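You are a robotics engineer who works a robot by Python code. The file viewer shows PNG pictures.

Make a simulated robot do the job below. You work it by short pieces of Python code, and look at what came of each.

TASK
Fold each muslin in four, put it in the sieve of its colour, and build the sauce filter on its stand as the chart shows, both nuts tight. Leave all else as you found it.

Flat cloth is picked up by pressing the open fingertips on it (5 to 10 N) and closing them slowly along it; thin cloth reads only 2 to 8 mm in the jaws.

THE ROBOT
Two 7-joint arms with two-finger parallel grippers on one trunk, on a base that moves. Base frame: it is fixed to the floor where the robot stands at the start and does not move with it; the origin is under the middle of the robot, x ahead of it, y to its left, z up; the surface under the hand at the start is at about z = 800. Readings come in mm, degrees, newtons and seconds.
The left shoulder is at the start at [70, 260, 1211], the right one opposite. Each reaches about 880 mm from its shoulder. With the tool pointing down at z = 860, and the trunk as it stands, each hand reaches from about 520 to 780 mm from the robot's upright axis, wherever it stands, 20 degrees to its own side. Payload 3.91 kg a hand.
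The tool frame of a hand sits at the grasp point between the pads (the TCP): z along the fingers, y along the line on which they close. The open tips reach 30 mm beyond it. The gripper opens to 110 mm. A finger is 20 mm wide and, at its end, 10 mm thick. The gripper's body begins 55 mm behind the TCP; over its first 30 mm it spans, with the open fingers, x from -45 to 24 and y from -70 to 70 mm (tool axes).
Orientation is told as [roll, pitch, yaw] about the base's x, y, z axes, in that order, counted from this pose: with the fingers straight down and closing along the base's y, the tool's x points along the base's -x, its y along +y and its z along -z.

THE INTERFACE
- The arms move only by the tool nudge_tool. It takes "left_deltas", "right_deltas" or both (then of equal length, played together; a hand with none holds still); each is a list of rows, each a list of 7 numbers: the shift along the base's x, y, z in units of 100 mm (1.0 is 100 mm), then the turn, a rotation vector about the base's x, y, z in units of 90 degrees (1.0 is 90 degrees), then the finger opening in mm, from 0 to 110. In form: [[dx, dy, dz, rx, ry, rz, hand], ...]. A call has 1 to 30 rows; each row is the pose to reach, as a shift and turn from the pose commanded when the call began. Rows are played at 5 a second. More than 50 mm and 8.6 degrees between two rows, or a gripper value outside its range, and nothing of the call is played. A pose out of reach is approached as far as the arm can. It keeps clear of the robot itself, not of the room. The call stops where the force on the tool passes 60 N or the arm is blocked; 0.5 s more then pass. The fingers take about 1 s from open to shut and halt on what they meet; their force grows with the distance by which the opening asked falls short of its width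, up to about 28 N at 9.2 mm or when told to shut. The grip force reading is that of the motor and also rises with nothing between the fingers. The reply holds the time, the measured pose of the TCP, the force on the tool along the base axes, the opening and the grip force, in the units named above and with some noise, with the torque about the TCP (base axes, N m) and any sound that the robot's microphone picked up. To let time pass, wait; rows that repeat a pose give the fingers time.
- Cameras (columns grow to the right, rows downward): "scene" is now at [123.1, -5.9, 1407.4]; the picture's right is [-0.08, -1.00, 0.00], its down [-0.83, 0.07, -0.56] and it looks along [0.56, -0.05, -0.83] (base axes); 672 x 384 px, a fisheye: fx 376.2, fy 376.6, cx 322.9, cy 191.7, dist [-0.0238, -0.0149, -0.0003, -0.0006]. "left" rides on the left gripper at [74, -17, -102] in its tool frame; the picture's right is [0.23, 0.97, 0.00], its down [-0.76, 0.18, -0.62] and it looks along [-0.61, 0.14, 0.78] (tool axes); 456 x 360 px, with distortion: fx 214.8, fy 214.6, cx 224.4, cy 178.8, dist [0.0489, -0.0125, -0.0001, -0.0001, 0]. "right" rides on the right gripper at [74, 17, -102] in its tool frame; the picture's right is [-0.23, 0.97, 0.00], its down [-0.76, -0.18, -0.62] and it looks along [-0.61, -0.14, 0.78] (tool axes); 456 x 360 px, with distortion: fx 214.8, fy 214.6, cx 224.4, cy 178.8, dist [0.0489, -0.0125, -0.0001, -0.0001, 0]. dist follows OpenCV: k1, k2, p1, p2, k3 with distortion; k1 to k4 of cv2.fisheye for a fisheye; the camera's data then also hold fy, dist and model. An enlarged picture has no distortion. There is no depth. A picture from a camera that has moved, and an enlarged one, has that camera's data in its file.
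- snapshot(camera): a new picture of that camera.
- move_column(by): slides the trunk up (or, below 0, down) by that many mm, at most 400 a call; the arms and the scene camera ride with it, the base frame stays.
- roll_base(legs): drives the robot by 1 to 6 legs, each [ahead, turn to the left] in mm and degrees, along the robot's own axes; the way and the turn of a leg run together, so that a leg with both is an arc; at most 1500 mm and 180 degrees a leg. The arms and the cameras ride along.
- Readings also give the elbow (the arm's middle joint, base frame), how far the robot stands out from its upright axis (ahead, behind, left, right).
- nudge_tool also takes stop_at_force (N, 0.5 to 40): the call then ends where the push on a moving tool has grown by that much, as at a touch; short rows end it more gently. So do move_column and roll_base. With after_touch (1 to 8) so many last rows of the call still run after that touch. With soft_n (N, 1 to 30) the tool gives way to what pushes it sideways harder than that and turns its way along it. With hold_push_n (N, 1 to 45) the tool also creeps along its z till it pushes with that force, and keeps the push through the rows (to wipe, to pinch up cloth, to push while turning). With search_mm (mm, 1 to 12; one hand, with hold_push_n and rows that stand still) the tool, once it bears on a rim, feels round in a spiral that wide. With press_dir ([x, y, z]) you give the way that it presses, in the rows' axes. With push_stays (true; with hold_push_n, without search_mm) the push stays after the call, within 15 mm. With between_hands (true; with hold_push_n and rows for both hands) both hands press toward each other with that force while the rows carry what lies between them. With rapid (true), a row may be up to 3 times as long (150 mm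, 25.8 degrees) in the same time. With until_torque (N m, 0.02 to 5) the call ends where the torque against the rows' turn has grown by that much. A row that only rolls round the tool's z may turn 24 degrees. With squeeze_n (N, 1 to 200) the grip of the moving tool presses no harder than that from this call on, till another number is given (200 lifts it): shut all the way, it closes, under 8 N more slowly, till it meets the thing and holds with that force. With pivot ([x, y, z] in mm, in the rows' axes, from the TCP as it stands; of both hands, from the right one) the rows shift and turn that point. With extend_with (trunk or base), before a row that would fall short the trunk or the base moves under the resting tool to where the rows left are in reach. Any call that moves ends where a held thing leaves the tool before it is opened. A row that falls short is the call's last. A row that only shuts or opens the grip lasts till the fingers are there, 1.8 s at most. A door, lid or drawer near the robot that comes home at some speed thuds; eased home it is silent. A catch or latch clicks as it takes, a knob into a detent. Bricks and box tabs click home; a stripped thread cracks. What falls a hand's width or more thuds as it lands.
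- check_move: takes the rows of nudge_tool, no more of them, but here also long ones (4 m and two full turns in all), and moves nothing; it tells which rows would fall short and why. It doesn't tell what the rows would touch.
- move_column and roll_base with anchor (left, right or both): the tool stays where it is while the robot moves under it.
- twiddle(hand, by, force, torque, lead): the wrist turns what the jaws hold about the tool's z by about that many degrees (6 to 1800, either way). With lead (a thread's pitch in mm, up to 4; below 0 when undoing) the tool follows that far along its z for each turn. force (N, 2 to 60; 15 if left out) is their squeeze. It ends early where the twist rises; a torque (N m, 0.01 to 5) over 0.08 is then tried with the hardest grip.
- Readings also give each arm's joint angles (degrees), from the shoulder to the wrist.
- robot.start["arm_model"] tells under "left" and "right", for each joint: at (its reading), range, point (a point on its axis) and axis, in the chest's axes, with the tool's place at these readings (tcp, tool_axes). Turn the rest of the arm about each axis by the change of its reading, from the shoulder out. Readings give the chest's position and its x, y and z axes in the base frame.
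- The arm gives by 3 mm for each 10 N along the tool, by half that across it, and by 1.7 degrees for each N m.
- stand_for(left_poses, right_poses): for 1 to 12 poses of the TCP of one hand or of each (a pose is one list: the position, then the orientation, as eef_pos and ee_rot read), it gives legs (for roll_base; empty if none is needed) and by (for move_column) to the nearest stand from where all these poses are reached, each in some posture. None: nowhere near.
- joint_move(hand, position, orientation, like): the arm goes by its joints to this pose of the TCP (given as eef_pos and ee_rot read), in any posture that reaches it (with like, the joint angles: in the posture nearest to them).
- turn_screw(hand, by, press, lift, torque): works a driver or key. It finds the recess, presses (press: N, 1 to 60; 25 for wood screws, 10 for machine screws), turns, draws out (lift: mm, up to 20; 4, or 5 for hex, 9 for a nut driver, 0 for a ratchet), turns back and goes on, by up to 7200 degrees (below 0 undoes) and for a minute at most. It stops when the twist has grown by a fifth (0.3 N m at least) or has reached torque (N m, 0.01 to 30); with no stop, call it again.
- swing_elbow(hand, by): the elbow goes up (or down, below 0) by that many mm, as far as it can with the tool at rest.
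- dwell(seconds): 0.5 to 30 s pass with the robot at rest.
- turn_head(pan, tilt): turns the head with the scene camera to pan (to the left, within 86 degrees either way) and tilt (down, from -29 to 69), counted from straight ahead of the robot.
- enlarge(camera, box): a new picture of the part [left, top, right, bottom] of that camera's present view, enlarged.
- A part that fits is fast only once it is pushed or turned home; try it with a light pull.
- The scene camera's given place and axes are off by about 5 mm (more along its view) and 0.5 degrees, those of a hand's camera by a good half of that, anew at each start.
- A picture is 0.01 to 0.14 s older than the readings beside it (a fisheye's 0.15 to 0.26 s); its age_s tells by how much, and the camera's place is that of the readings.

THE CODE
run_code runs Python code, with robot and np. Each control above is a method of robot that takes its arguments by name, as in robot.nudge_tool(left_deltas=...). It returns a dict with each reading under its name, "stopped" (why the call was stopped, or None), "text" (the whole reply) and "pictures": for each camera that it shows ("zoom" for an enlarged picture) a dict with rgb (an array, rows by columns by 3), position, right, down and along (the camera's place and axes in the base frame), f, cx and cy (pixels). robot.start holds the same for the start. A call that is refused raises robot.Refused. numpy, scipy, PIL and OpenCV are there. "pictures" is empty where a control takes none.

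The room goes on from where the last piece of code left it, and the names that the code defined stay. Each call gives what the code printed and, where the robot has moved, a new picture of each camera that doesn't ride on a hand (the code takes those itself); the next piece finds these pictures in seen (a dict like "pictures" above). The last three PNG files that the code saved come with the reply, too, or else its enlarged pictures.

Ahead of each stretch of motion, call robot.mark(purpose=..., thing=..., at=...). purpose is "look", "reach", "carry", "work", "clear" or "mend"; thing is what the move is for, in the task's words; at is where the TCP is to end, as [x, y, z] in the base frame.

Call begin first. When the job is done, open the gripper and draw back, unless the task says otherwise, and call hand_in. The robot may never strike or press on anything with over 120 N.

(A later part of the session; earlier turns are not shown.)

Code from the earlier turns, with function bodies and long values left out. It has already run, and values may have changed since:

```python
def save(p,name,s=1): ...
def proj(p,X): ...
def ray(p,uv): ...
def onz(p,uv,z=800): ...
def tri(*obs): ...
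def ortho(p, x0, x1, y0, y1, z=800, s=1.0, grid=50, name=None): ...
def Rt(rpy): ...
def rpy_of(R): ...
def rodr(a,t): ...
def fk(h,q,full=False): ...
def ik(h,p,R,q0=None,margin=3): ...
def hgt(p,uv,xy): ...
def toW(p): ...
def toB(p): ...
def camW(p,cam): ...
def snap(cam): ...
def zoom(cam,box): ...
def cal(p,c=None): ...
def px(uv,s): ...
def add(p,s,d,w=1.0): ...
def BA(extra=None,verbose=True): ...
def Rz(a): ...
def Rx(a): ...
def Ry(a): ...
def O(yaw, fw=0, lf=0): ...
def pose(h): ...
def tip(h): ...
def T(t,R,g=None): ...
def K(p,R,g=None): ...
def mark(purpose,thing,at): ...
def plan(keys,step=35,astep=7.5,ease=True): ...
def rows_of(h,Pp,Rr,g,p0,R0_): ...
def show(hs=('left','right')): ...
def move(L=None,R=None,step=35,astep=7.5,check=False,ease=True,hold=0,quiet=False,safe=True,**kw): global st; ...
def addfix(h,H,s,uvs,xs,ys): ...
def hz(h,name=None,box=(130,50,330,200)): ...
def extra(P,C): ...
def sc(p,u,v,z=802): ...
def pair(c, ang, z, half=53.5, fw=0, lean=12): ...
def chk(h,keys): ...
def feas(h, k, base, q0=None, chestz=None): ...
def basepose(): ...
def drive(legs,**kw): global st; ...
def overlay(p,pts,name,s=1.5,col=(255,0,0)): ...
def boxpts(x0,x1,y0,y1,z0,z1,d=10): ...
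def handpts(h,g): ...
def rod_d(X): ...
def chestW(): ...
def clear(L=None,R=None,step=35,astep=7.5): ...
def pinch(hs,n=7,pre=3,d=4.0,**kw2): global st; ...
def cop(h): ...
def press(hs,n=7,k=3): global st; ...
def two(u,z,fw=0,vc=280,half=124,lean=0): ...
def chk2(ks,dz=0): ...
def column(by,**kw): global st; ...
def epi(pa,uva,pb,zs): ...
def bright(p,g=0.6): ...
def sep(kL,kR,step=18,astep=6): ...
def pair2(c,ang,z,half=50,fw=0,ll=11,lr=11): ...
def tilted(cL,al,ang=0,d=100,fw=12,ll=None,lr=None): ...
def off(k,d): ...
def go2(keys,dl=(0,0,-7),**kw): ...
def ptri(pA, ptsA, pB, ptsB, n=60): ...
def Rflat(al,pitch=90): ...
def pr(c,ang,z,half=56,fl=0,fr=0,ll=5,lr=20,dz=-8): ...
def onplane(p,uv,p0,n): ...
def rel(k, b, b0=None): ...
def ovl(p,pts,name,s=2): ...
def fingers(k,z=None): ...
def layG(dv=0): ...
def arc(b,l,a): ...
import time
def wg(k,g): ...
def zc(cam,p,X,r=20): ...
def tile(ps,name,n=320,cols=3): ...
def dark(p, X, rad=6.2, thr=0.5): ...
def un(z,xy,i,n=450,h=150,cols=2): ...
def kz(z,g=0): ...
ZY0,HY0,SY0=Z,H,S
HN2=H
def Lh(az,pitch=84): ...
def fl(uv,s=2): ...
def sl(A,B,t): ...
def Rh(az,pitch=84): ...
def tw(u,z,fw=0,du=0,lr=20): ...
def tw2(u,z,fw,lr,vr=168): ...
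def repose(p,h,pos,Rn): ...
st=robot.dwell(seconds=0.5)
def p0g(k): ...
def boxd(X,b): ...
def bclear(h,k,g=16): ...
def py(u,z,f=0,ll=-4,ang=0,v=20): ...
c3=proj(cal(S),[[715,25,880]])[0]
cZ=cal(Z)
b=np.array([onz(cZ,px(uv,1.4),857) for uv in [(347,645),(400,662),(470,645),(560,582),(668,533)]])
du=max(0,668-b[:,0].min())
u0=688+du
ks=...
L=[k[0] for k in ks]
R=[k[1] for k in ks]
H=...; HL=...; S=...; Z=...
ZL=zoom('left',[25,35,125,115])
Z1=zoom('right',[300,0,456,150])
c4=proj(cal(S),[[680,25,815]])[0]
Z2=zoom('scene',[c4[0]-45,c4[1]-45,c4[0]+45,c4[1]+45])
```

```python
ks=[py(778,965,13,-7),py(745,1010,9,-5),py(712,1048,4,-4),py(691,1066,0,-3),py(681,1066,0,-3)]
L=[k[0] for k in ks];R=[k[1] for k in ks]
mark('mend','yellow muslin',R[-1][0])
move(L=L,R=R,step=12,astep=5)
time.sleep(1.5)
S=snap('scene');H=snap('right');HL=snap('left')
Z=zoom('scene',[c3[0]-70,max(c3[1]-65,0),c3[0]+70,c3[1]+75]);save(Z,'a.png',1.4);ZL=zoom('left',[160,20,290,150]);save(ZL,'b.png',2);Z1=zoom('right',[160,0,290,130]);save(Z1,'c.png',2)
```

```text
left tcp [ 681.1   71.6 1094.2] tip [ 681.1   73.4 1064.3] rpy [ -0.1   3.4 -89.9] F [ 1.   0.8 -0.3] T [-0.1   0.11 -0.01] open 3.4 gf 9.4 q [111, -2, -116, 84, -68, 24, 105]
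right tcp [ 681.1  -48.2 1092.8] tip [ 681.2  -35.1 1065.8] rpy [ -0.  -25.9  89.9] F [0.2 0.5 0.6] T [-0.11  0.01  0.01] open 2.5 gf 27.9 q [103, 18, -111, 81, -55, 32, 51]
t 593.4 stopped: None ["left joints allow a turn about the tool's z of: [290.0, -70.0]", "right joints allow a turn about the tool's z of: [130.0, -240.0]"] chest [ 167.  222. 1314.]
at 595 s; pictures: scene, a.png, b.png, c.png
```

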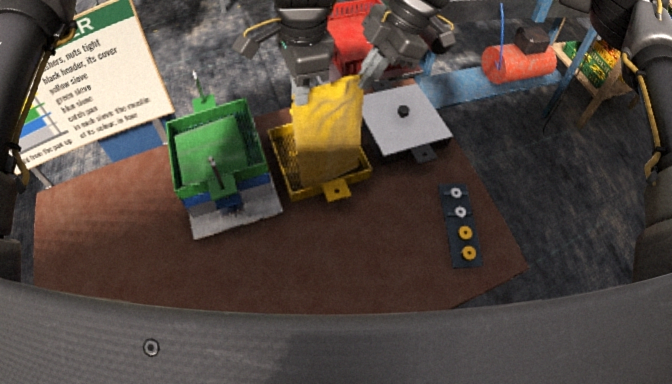

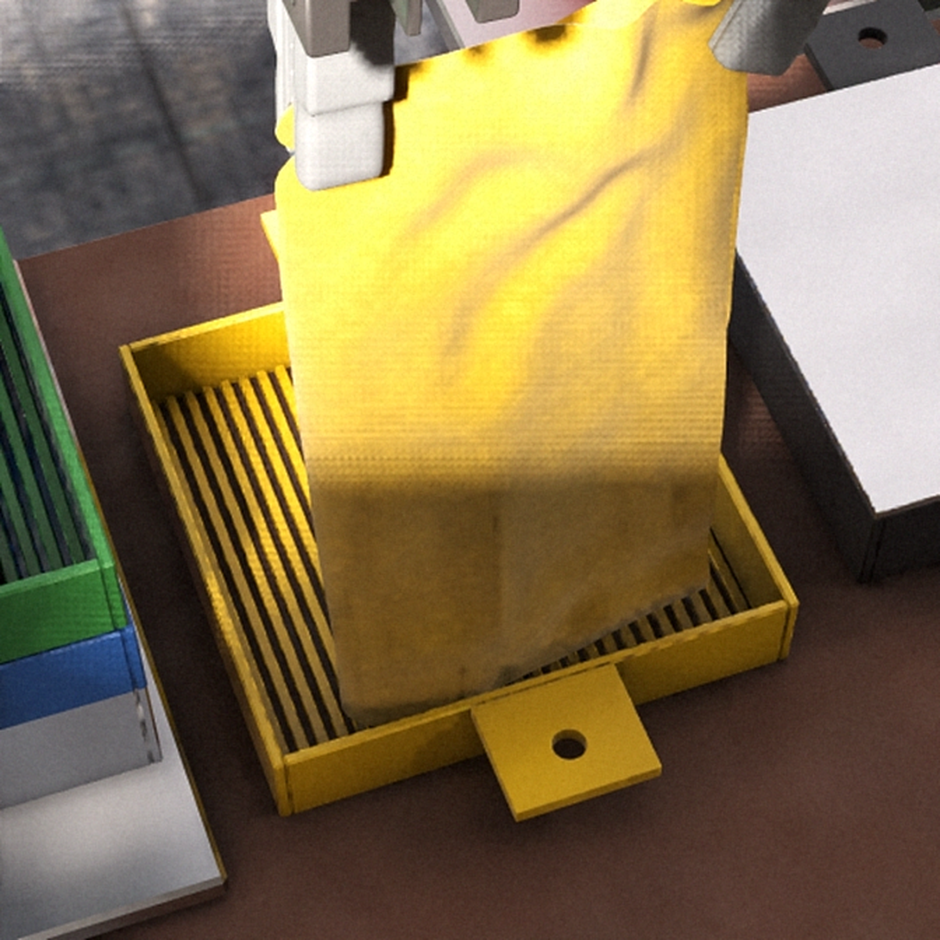

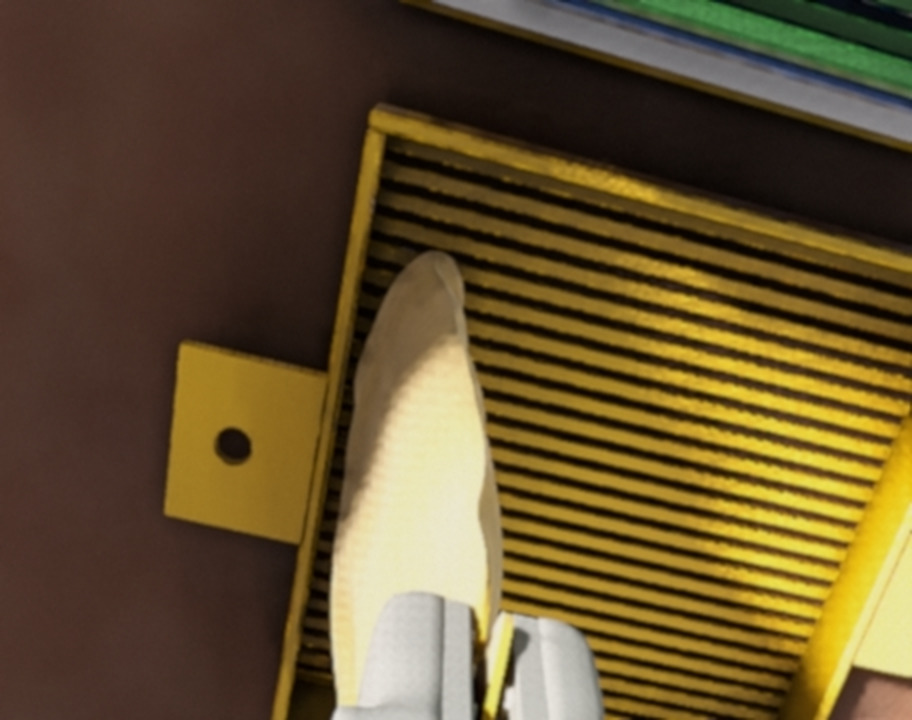

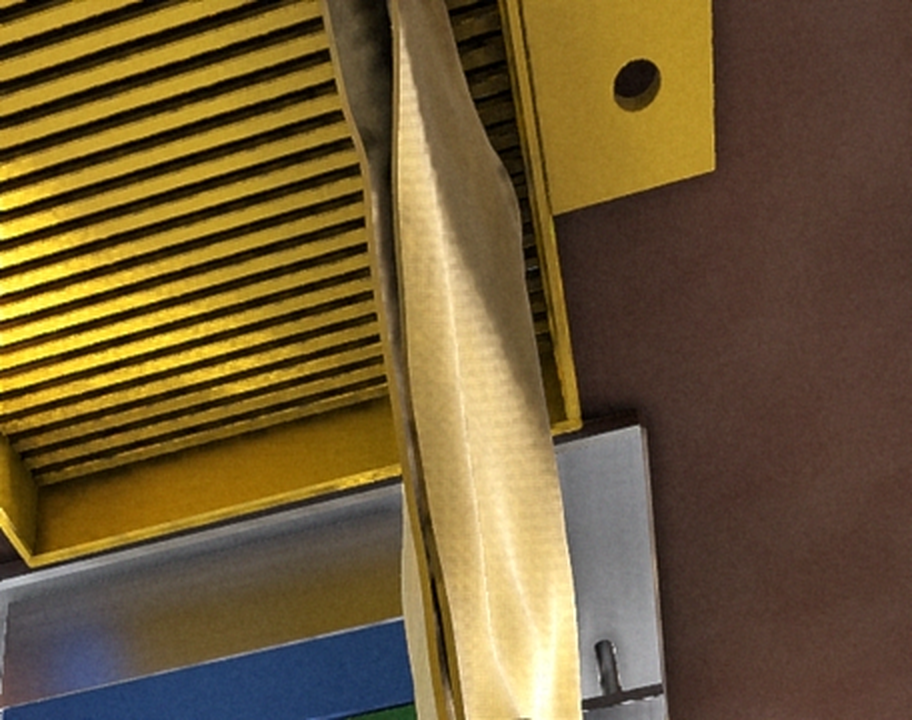

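```python
ks=[py(670,1063,0,-3),py(674,1058.5,0,-3),py(701,1050,4,-4),py(724,1037,8,-5),py(742,1019,10,-5)]
L=[k[0] for k in ks];R=[k[1] for k in ks]
mark('work','yellow muslin',R[-1][0])
move(L=L[:1],R=R[:1],step=4,astep=5,quiet=True)
move(L=L[1:],R=R[1:],step=9,astep=5)
time.sleep(0.6)
S=snap('scene');H=snap('right');HL=snap('left')
Z=zoom('scene',[c3[0]-70,max(c3[1]-65,0),c3[0]+70,c3[1]+75]);save(Z,'a.png',1.4);ZL=zoom('left',[110,10,270,150]);save(ZL,'b.png',2);Z1=zoom('right',[190,0,350,130]);save(Z1,'c.png',2)
```

```text
left tcp [ 736.6   71.6 1047.1] tip [ 741.6   74.1 1017.6] rpy [  9.6   4.7 -89.2] F [ 0.2  0.5 -0.2] T [-0.07  0.03 -0.01] open 3.4 gf 9.4 q [106, -5, -123, 76, -67, 15, 101]
right tcp [ 737.1  -46.4 1045.8] tip [ 741.9  -33.2 1019.2] rpy [-11.3 -25.5  95.1] F [-0.   0.7  0.4] T [-0.12  0.03 -0.01] open 2.5 gf 28.1 q [96, 16, -111, 72, -47, 25, 44]
t 598.9 stopped: None ["left joints allow a turn about the tool's z of: [280.0, -80.0]", "right joints allow a turn about the tool's z of: [150.0, -240.0]"] chest [ 167.  223. 1314.]
at 599 s; pictures: scene, a.png, b.png, c.png
```

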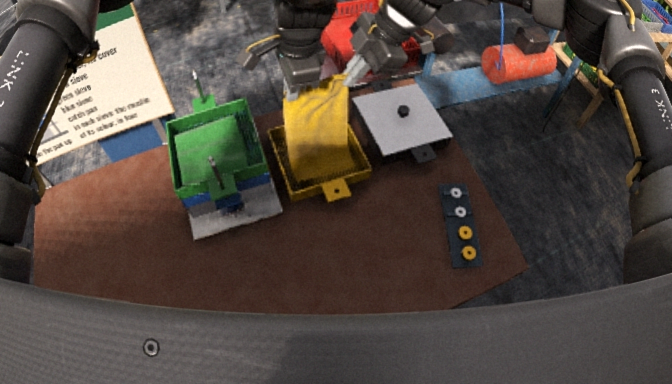

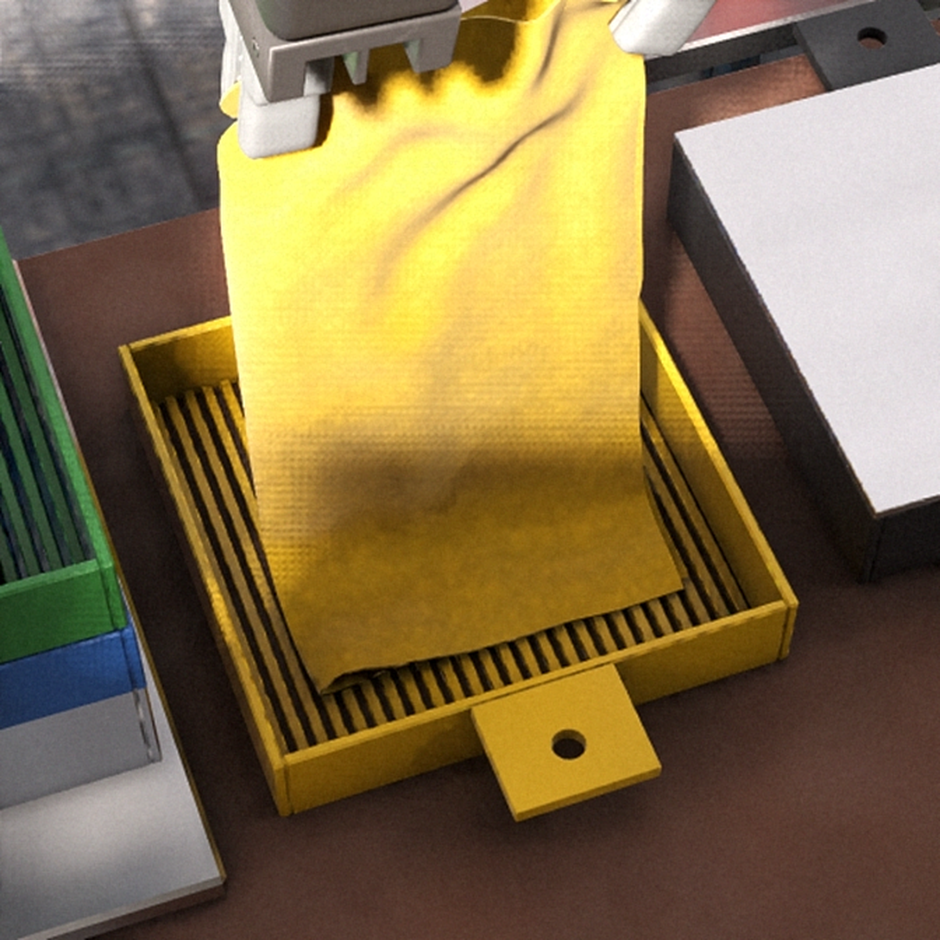

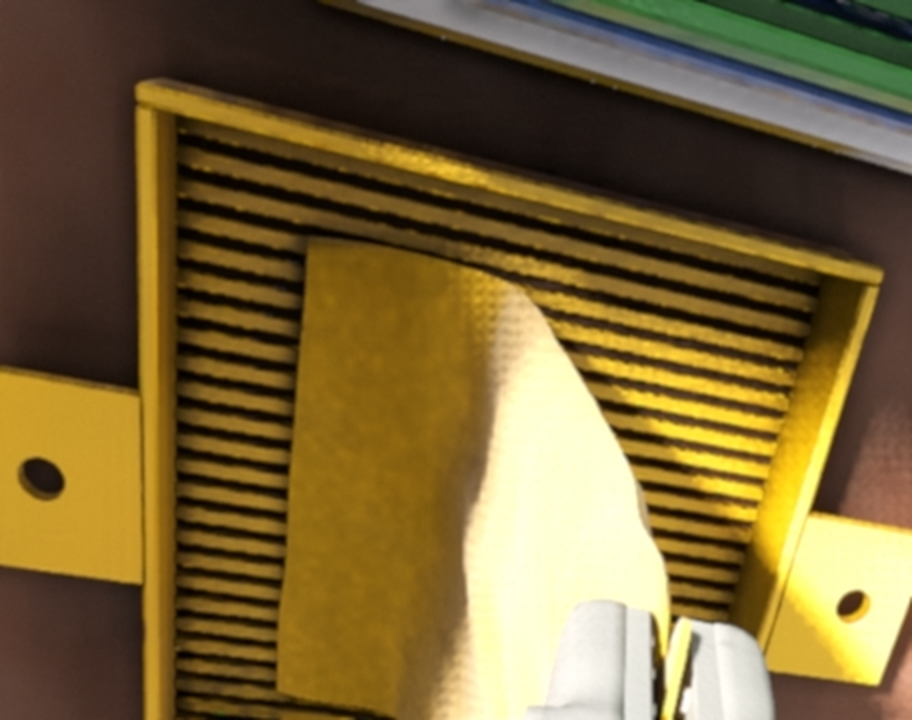

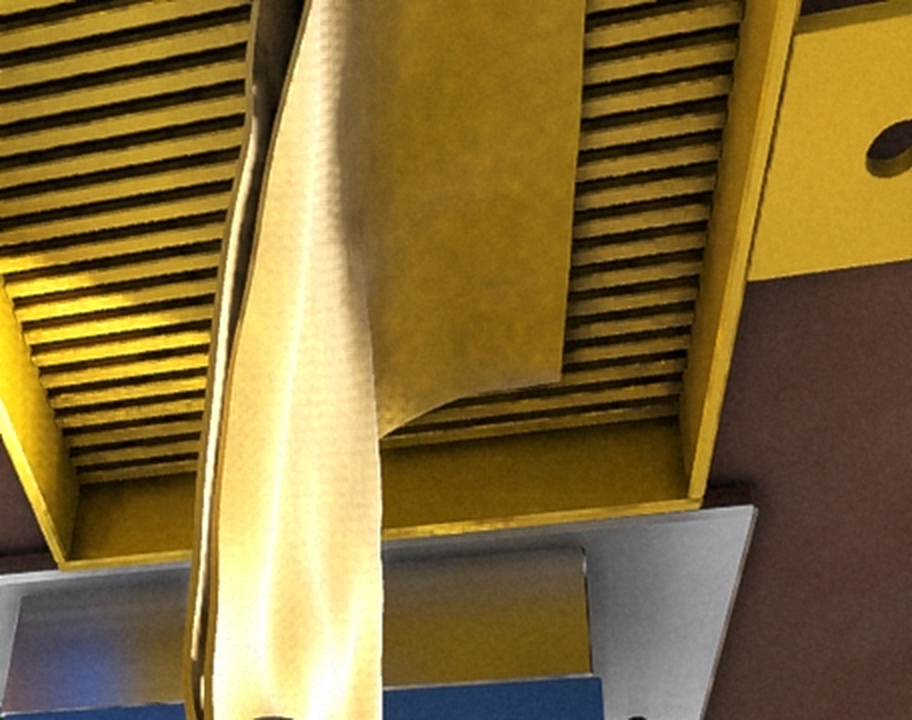

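```python
cZ=cal(Z)
eL,e=tri((cZ,px((320,690),1.4)),(cal(ZL),px((309,238),2)),(cal(Z1),px((560,381),2)));print(eL,e)
eR,e=tri((cZ,px((683,588),1.4)),(cal(ZL),px((278,691),2)));print(eR,e)
ks=[py(765,992,12,-6),py(790,957,14,-7),py(805,925,15,-8)]
L=[k[0] for k in ks];R=[k[1] for k in ks]
move(L=L,R=R,step=13,astep=5)
time.sleep(0.5)
S=snap('scene');H=snap('right');HL=snap('left')
Z=zoom('scene',[c3[0]-70,max(c3[1]-65,0),c3[0]+70,c3[1]+75]);save(Z,'a.png',1.4);save(HL,'b.png',2);save(H,'c.png',2)
```

```text
[687.1  88.5 810.9] [0.5, 0.7, 0.5]
[685.6 -42.9 809.7] [0.8, 0.8]
left tcp [797.2  69.2 952.1] tip [805.1  73.3 923.4] rpy [ 15.5   7.6 -88.1] F [0.7 0.9 0. ] T [-0.11  0.09 -0.02] open 3.4 gf 9.6 q [91, -11, -129, 51, -66, 9, 88]
right tcp [798.4 -46.1 951.6] tip [805.3 -33.  925.5] rpy [-16.6 -24.9  97.3] F [-0.1  0.6  0.9] T [-0.13  0.05 -0.03] open 2.5 gf 27.9 q [85, 4, -117, 46, -38, 31, 34]
t 601.9 stopped: None ["left joints allow a turn about the tool's z of: [270.0, -100.0]", "right joints allow a turn about the tool's z of: [180.0, -230.0]"] chest [ 167.  223. 1313.]
at 602 s; pictures: scene, a.png, b.png, c.png
```

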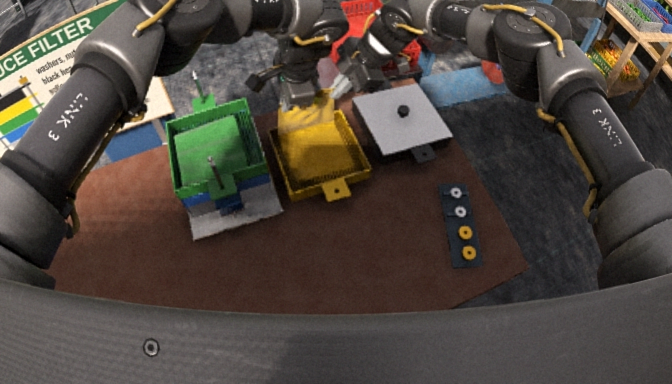

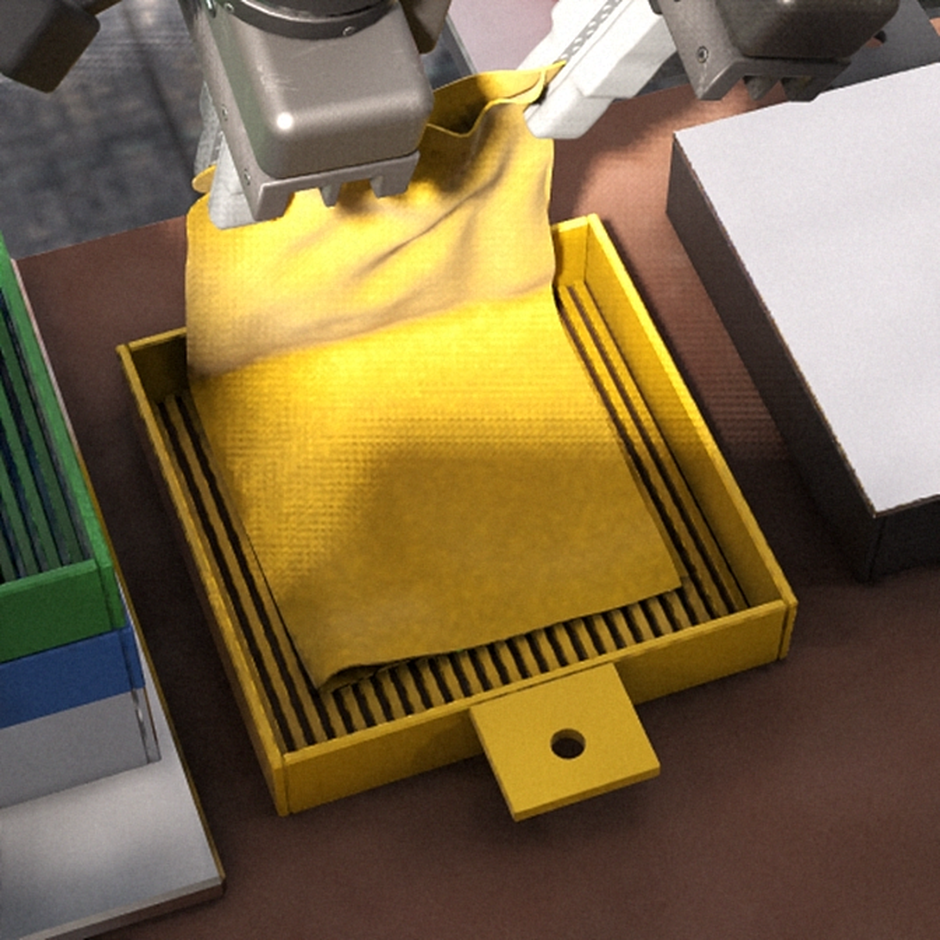

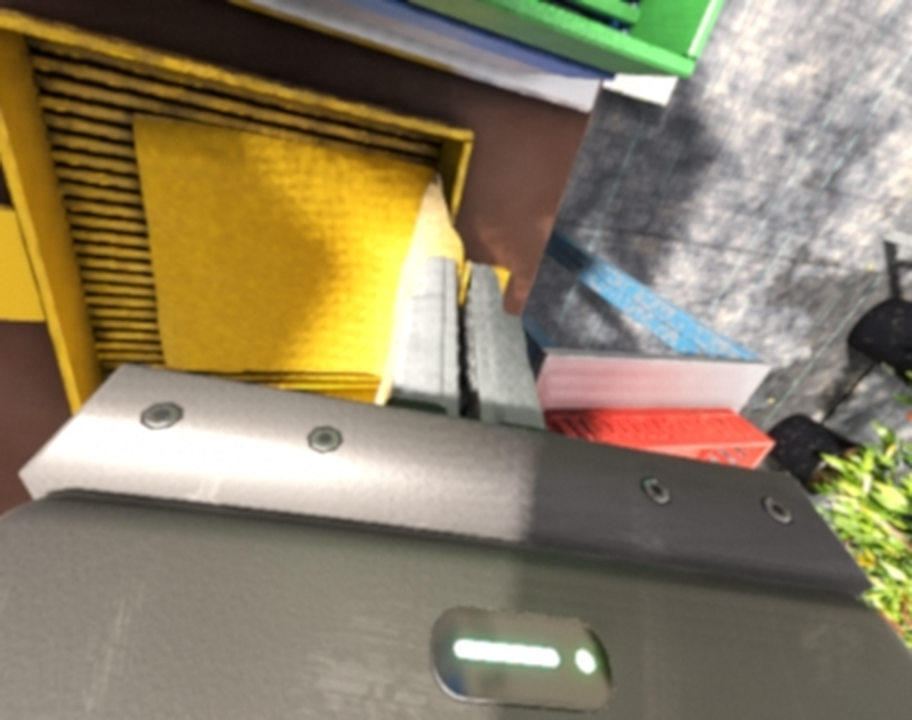

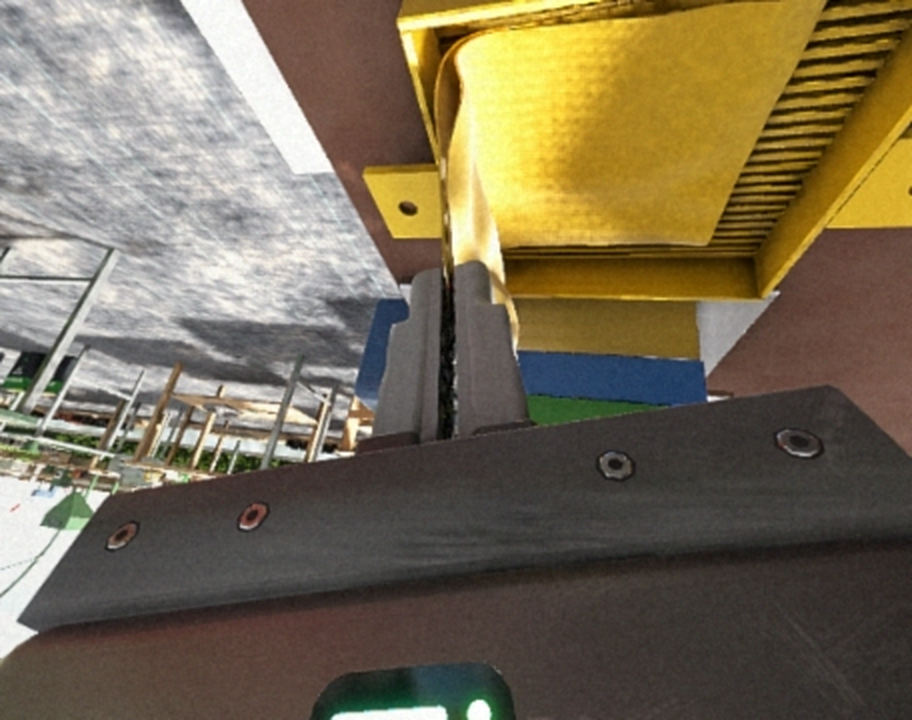

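```python
ks=[py(785,912,12,-9,v=21),py(752,884,10,-11,v=21.5),py(730,852,8,-12,v=22),py(721,825,8,-12,v=22)]
L=[k[0] for k in ks];R=[k[1] for k in ks]
print([bclear('left',k,30) for k in L[-2:]],bclear('right',R[-1],30))
if move(L=L,R=R,check=True,step=14,astep=5):
    mark('work','yellow muslin',R[-1][0])
    move(L=L,R=R,step=14,astep=5)
    time.sleep(0.5)
    S=snap('scene');H=snap('right');HL=snap('left')
    Z=zoom('scene',[c3[0]-70,max(c3[1]-65,0),c3[0]+70,c3[1]+75]);save(Z,'a.png',1.4);save(HL,'b.png',2);save(H,'c.png',2)
```

```text
[{'stack': 41, 'lugs': 70, 'header': 139, 'knob': 201, 'rod': 88}, {'stack': 16, 'lugs': 58, 'header': 126, 'knob': 195, 'rod': 86}] {'stack': 168, 'lugs': 228, 'header': 34, 'knob': 33, 'rod': 260}
11 rows: every row is in reach
left tcp [717.1  69.3 853.6] tip [721.   75.5 824.5] rpy [  7.9  11.9 -88.3] F [0.7 0.7 0.1] T [-0.09  0.08  0.  ] open 3.4 gf 9.2 q [79, -16, -130, 45, -67, 9, 89]
right tcp [717.1 -45.4 850.8] tip [720.9 -32.2 824.1] rpy [ -8.9 -25.9  93.9] F [-0.2  0.6  0.4] T [-0.07 -0.   -0.02] open 2.5 gf 28.0 q [77, 10, -118, 56, -36, 23, 35]
t 604.6 stopped: None ["left joints allow a turn about the tool's z of: [270.0, -110.0]", "right joints allow a turn about the tool's z of: [240.0, -180.0]"] chest [ 167.  223. 1314.]
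at 605 s; pictures: scene, a.png, b.png, c.png
```

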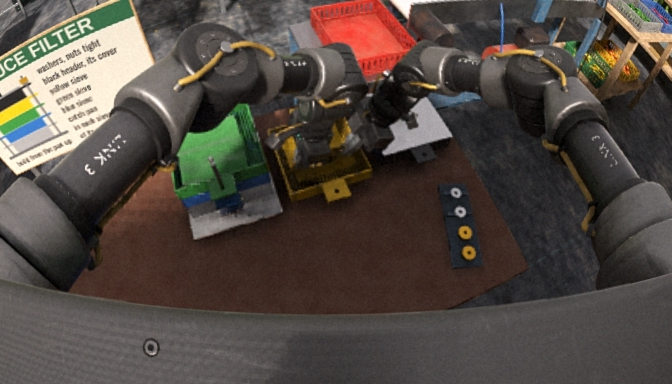

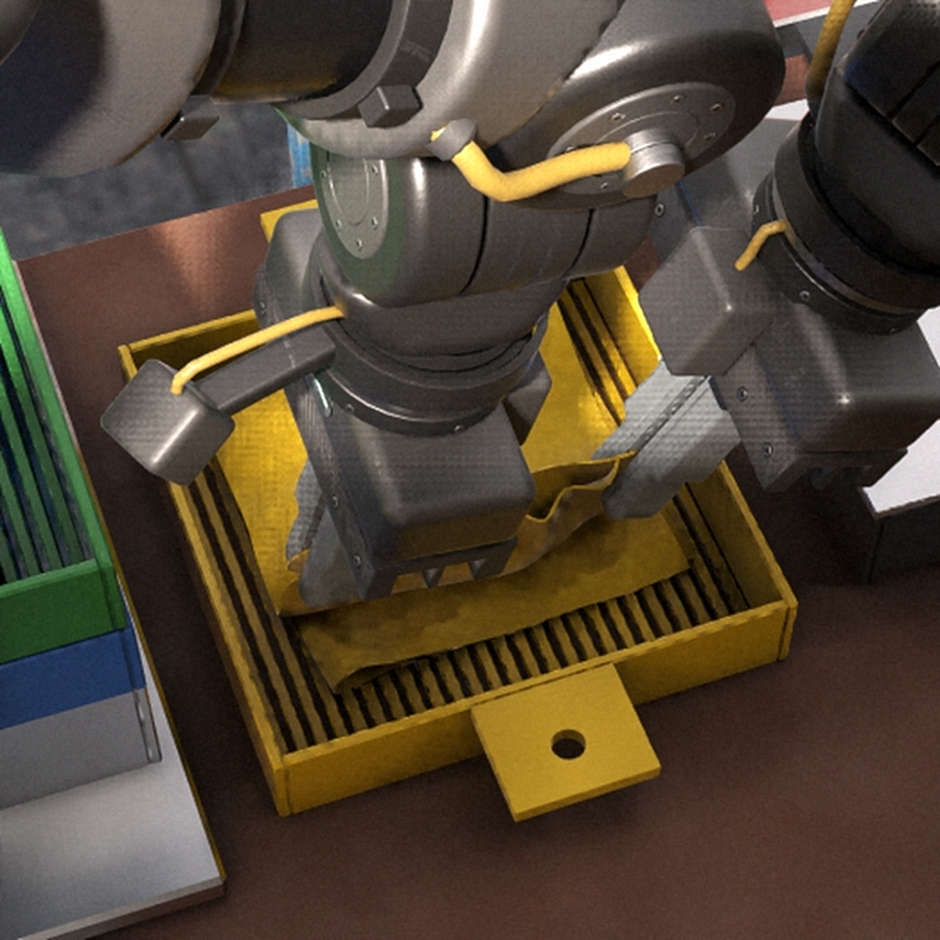

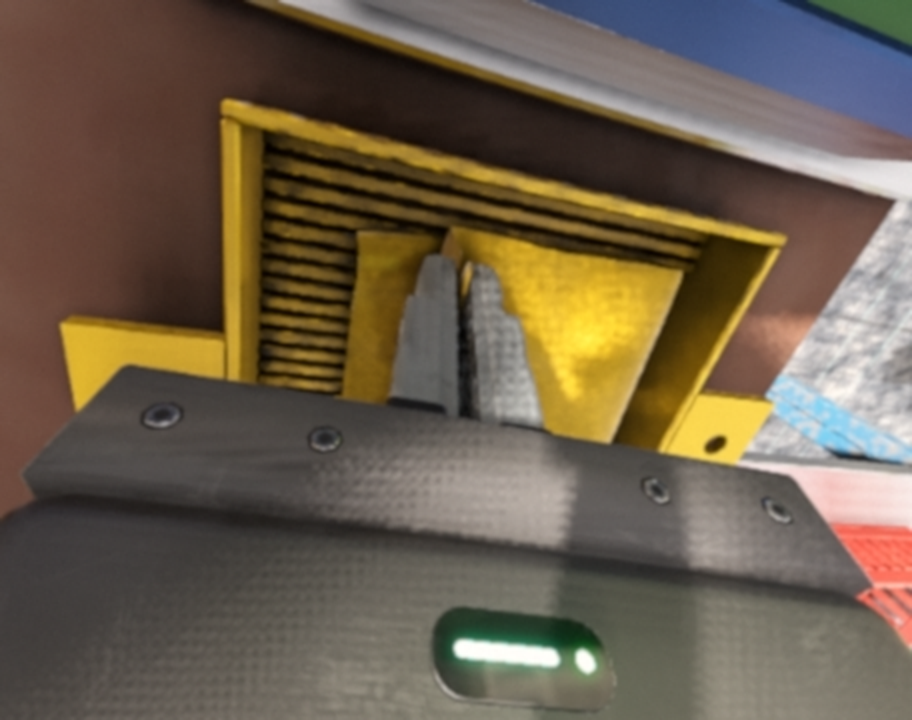

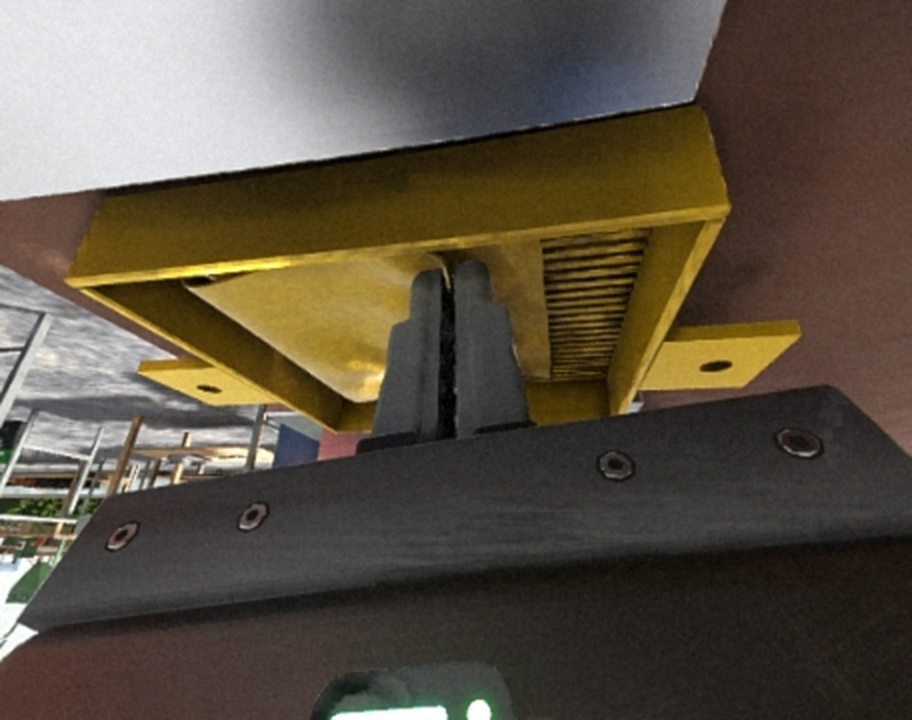

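```python
kL,kR=py(721,825,8,-12,v=22)
L=[wg(off(kL,[-1,0,1]),16),wg(off(kL,[-4,0,3]),28),wg(off(kL,[-9,0,10]),28),wg(off(kL,[-13,0,28]),28),wg(off(kL,[-13,0,58]),22)]
R=[wg(off(kR,[0,0,1]),16),wg(off(kR,[-2,0,3]),28),wg(off(kR,[-6,0,10]),28),wg(off(kR,[-10,0,28]),28),wg(off(kR,[-10,0,58]),28)]
mark('clear','yellow muslin',R[-1][0])
move(L=L[:2],R=R[:2],step=2,ease=False,hold=1,quiet=True)
move(L=L[2:],R=R[2:],step=9,astep=5)
time.sleep(0.7)
S=snap('scene');H=snap('right');HL=snap('left')
Z=zoom('scene',[c3[0]-70,max(c3[1]-65,0),c3[0]+70,c3[1]+75]);save(Z,'a.png',1.4);save(HL,'b.png',2);save(H,'c.png',2)
```

```text
left tcp [704.2  69.1 910.4] tip [708.2  75.4 881.3] rpy [  8.   11.9 -88.3] F [ 0.2  0.6 -0.2] T [-0.07  0.01 -0.02] open 22.1 gf 0.1 q [86, -13, -123, 59, -73, 6, 95]
right tcp [707.6 -44.8 910.5] tip [711.4 -31.7 883.8] rpy [ -8.9 -25.7  93.7] F [0.2 0.5 0.8] T [-0.11  0.05 -0.01] open 27.7 gf 0.0 q [83, 15, -114, 68, -41, 19, 39]
t 607.9 stopped: None ["left joints allow a turn about the tool's z of: [280.0, -80.0]", "right joints allow a turn about the tool's z of: [160.0, -180.0]"] chest [ 167.  222. 1314.]
at 608 s; pictures: scene, a.png, b.png, c.png
```

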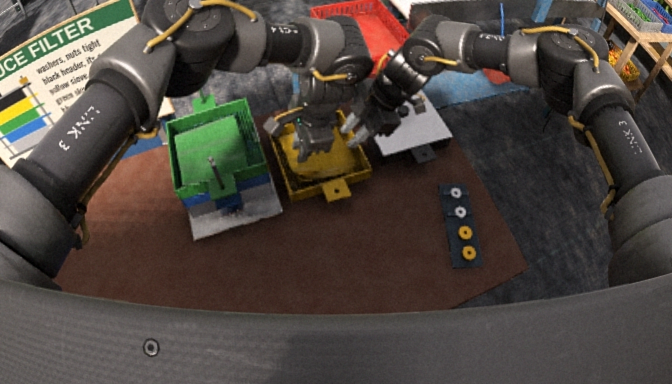

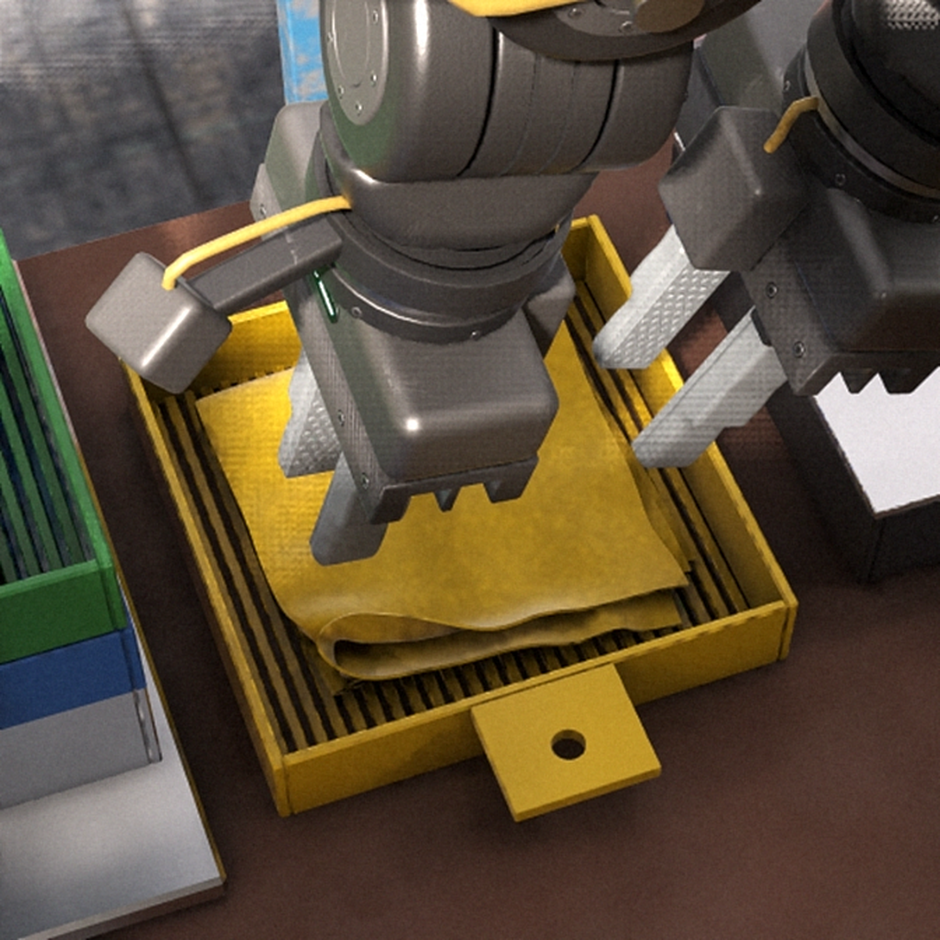

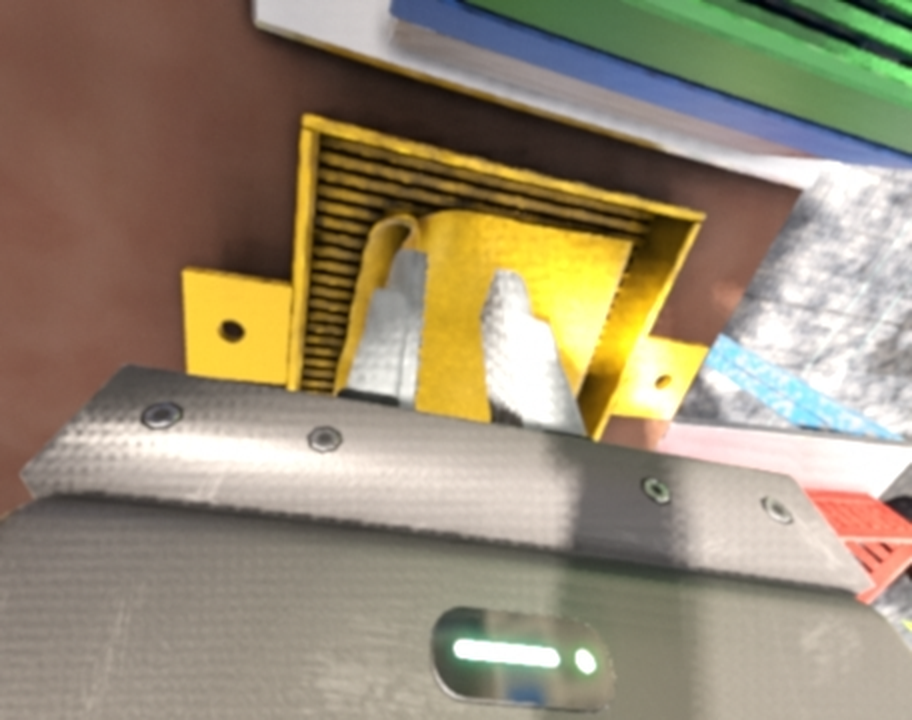

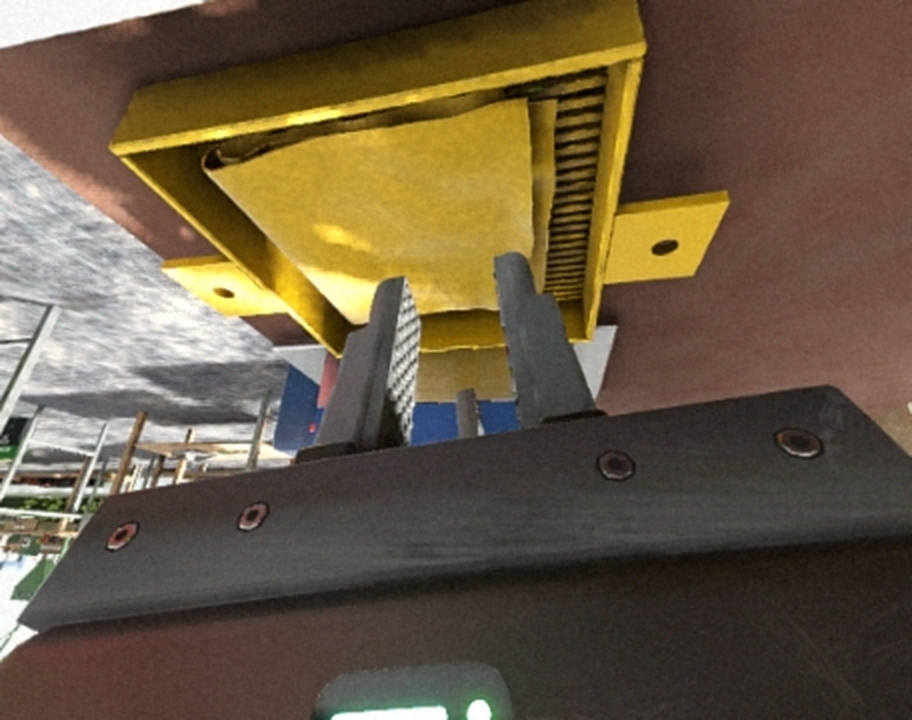

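```python
cZ,cH,cL=cal(Z),cal(H),cal(HL)
print('loop top',tri((cZ,px((335,616),1.4)),(cL,px((416,226),2))))
print('top R',tri((cZ,px((688,584),1.4)),(cH,px((526,98),2))),'2nd',tri((cZ,px((683,625),1.4)),(cH,px((556,98),2))))
print('far',tri((cZ,px((196,402),1.4)),(cL,px((632,241),2))))
hf,hr=[626.5,23,835],[856,24,835]
zs=[zc('right',H,hf),zc('left',HL,hf),zc('scene',S,hf,12),zc('right',H,hr),zc('left',HL,hr)]
tile(zs,'a.png')
cs=[dark(z,X) for z,X in zip(zs,[hf]*3+[hr]*2)]
print([onz(cal(z),c_,835).round(1) for z,c_ in zip(zs,cs)])
print(tri(*[(cal(z),c_) for z,c_ in zip(zs[:3],cs[:3])]),tri(*[(cal(z),c_) for z,c_ in zip(zs[3:],cs[3:])]))
ks=[T([741,-66,860],O(180)),T([741,-66,816],O(180)),T([745,-66,960],O(180)),T([760,0,1046],O(180)),T([767,147,1046],O(180)),T([767,147,945],O(180))]
kL=T([520,430,1150],Rz(0)@O(-90,0,-50))
print(chk2([(kL,k) for k in ks]))
```

```text
loop top (array([698.3,  81.3, 834.9]), [2.6, 2.6])
top R (array([685.1, -43.6, 811.8]), [0.1, 0.1]) 2nd (array([673.8, -37.4, 805.7]), [0.4, 0.4])
far (array([805.6,  95.9, 827.9]), [0.0, 0.0])
[array([627.3,  21.9, 835. ]), array([626.3,  22.3, 835. ]), array([625.8,  23.4, 835. ]), array([857.1,  25. , 835. ]), array([856.6,  24.8, 835. ])]
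(array([626.5,  22.8, 834.4]), [0.5, 0.7, 0.6]) (array([856.7,  24.7, 835.1]), [0.1, 0.1])
left hand would fall short: row 1, 2, 3, 4, 5, 6 (row 1: joint 4 at its end (1 is at the shoulder); short by 208.0 mm and 26.0 degrees; the last pose is in reach with the trunk moved by 100.0 mm; with extend_with the robot looks for a place from which the rows are in reach)
right hand would fall short: row 5, 6 (row 5: joint 2 at its end (1 is at the shoulder); short by 72.0 mm and 0.0 degrees; no clear posture reaches the last pose from here; with extend_with the robot looks for a place from which the rows are in reach)
at 608 s; pictures: scene, a.png
```

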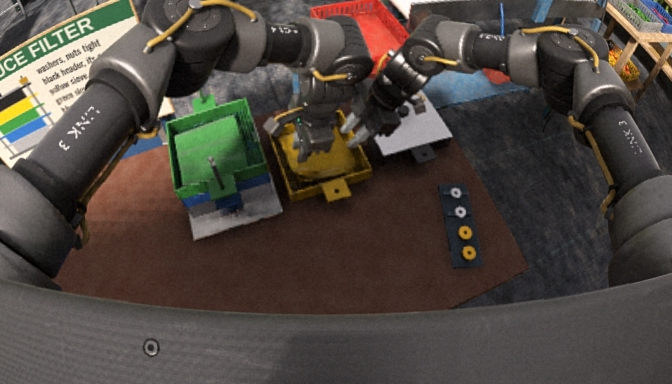

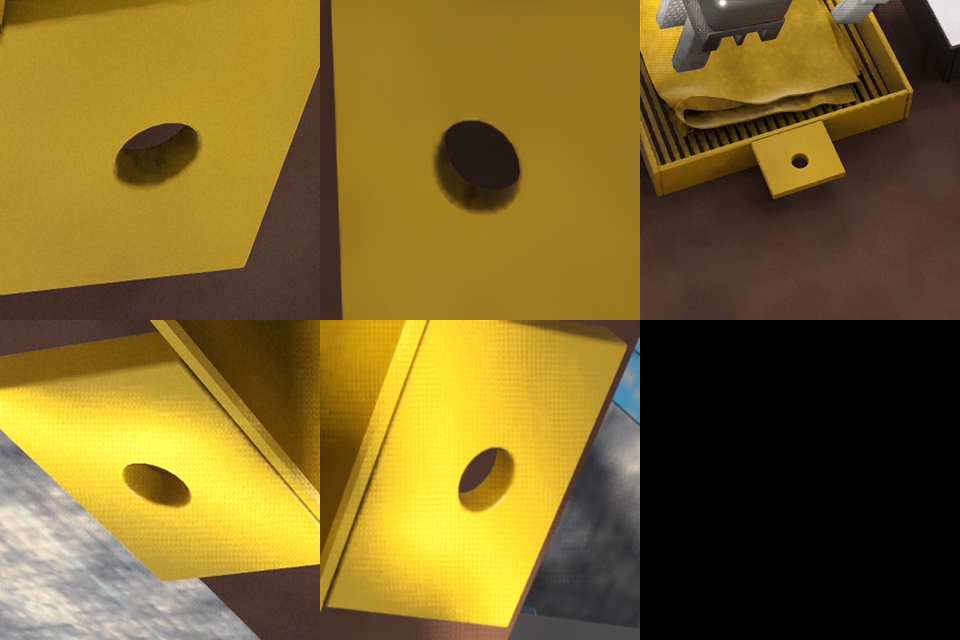

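```python
print([l for l in st['text'].split('\n') if l.startswith(('stands','trunk'))])
pts={'yel_hi':T([767,147,1046],O(180)),'yel_lo':T([767,147,945],O(180)),'knob':T([761,-195,848],O(180)),'cov_set':T([740,-10,812],O(180)),'hdr':T([761,-286,818],O(180)),'cov_top':T([767,237,1060],O(180)),
 'w1':T([544,-232,808],O(72)),'n2':T([406,-185,808],O(160)),'rodF':T([651,237,1045],O(150)),'rodR':T([882,237,1045],O(150)),'rodRlo':T([882,237,1002],O(150)),'rodR2':T([882,237,1002],O(72))}
for b in [(200,219,2),(215,219,8),(215,219,14),(230,220,12)]:
    bad=[]
    for n,k in pts.items():
        e,q=feas('right',k,b,q0=[90,15,-115,80,-55,10,30])
        if e>1: bad.append((n,e))
        if n in('rodR','n2'): bad.append((n,q))
    print(b,bad)
b=(215,219,10)
for n,k in pts.items(): print(n,chk('right',[T([640,-150,1060],O(140)),rel(k,b)])[:150])
```

```text
['trunk travel left (down, up): [-824.0, 116.0]', 'stands out: [660.0, 280.0, 330.0, 410.0]']
(200, 219, 2) [('n2', [69, 73, -134, 131, -35, -42, -30]), ('rodR', np.float64(16.8)), ('rodR', [101, -19, -143, 34, -57, 51, 7]), ('rodRlo', np.float64(17.9)), ('rodR2', np.float64(17.8))]
(215, 219, 8) [('n2', [61, 82, -137, 133, -20, -45, -41]), ('rodR', [102, -9, -129, 42, -70, 38, 1])]
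(215, 219, 14) [('n2', [55, 86, -143, 133, -4, -45, -50]), ('rodR', [105, 4, -125, 59, -68, 30, 10])]
(230, 220, 12) [('n2', [54, 85, -142, 134, -3, -46, -52]), ('rodR', [103, 3, -119, 59, -72, 26, 9])]
yel_hi every row is in reach
yel_lo every row is in reach
knob every row is in reach
cov_set every row is in reach
hdr every row is in reach
cov_top right hand would fall short: row 2 (row 2: the arm would meet the other arm; short by 53.0 mm and 4.0 degrees; the last pose is in reach with the trun
w1 every row is in reach
n2 every row is in reach
rodF right hand would fall short: row 2 (row 2: the arm would meet the other arm; short by 115.0 mm and 12.0 degrees; the last pose is in reach with the tr
rodR every row is in reach
rodRlo every row is in reach
rodR2 every row is in reach
at 608 s; pictures: scene
```

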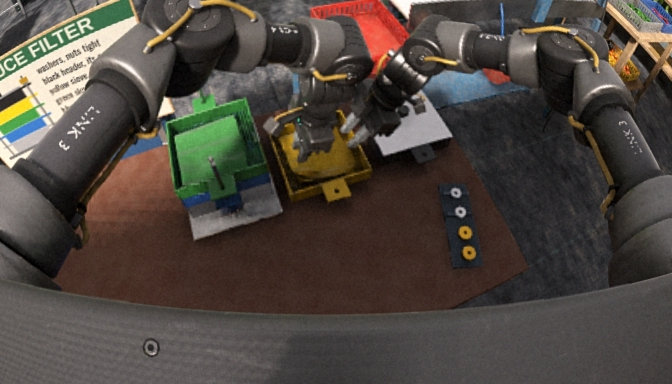

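```python
save(bright(HN2,.45),'a.png',2);save(bright(HY0,.45),'b.png',2)
print(cal(HN2)['position'],cal(HY0)['position'])
print([k for k in robot.start.keys()])
```

```text
[ 314.48103426 -136.25580727  980.57457606] [ 508.80117029 -234.7310031  1118.80184573]
['stopped', 'text', 'time', 'left_eef_pos', 'left_ee_rot', 'left_wrist_force', 'left_torque', 'left_opening', 'left_finger_force', 'left_joint angles', 'left_elbow', 'right_eef_pos', 'right_ee_rot', 'right_wrist_force', 'right_torque', 'right_opening', 'right_finger_force', 'right_joint angles', 'right_elbow', 'trunk travel left (down, up)', 'robot x, y, heading', 'stands out', 'chest position', 'chest axes', 'head pan, tilt', 'pictures', 'arm_model']
at 608 s; pictures: a.png, b.png
```

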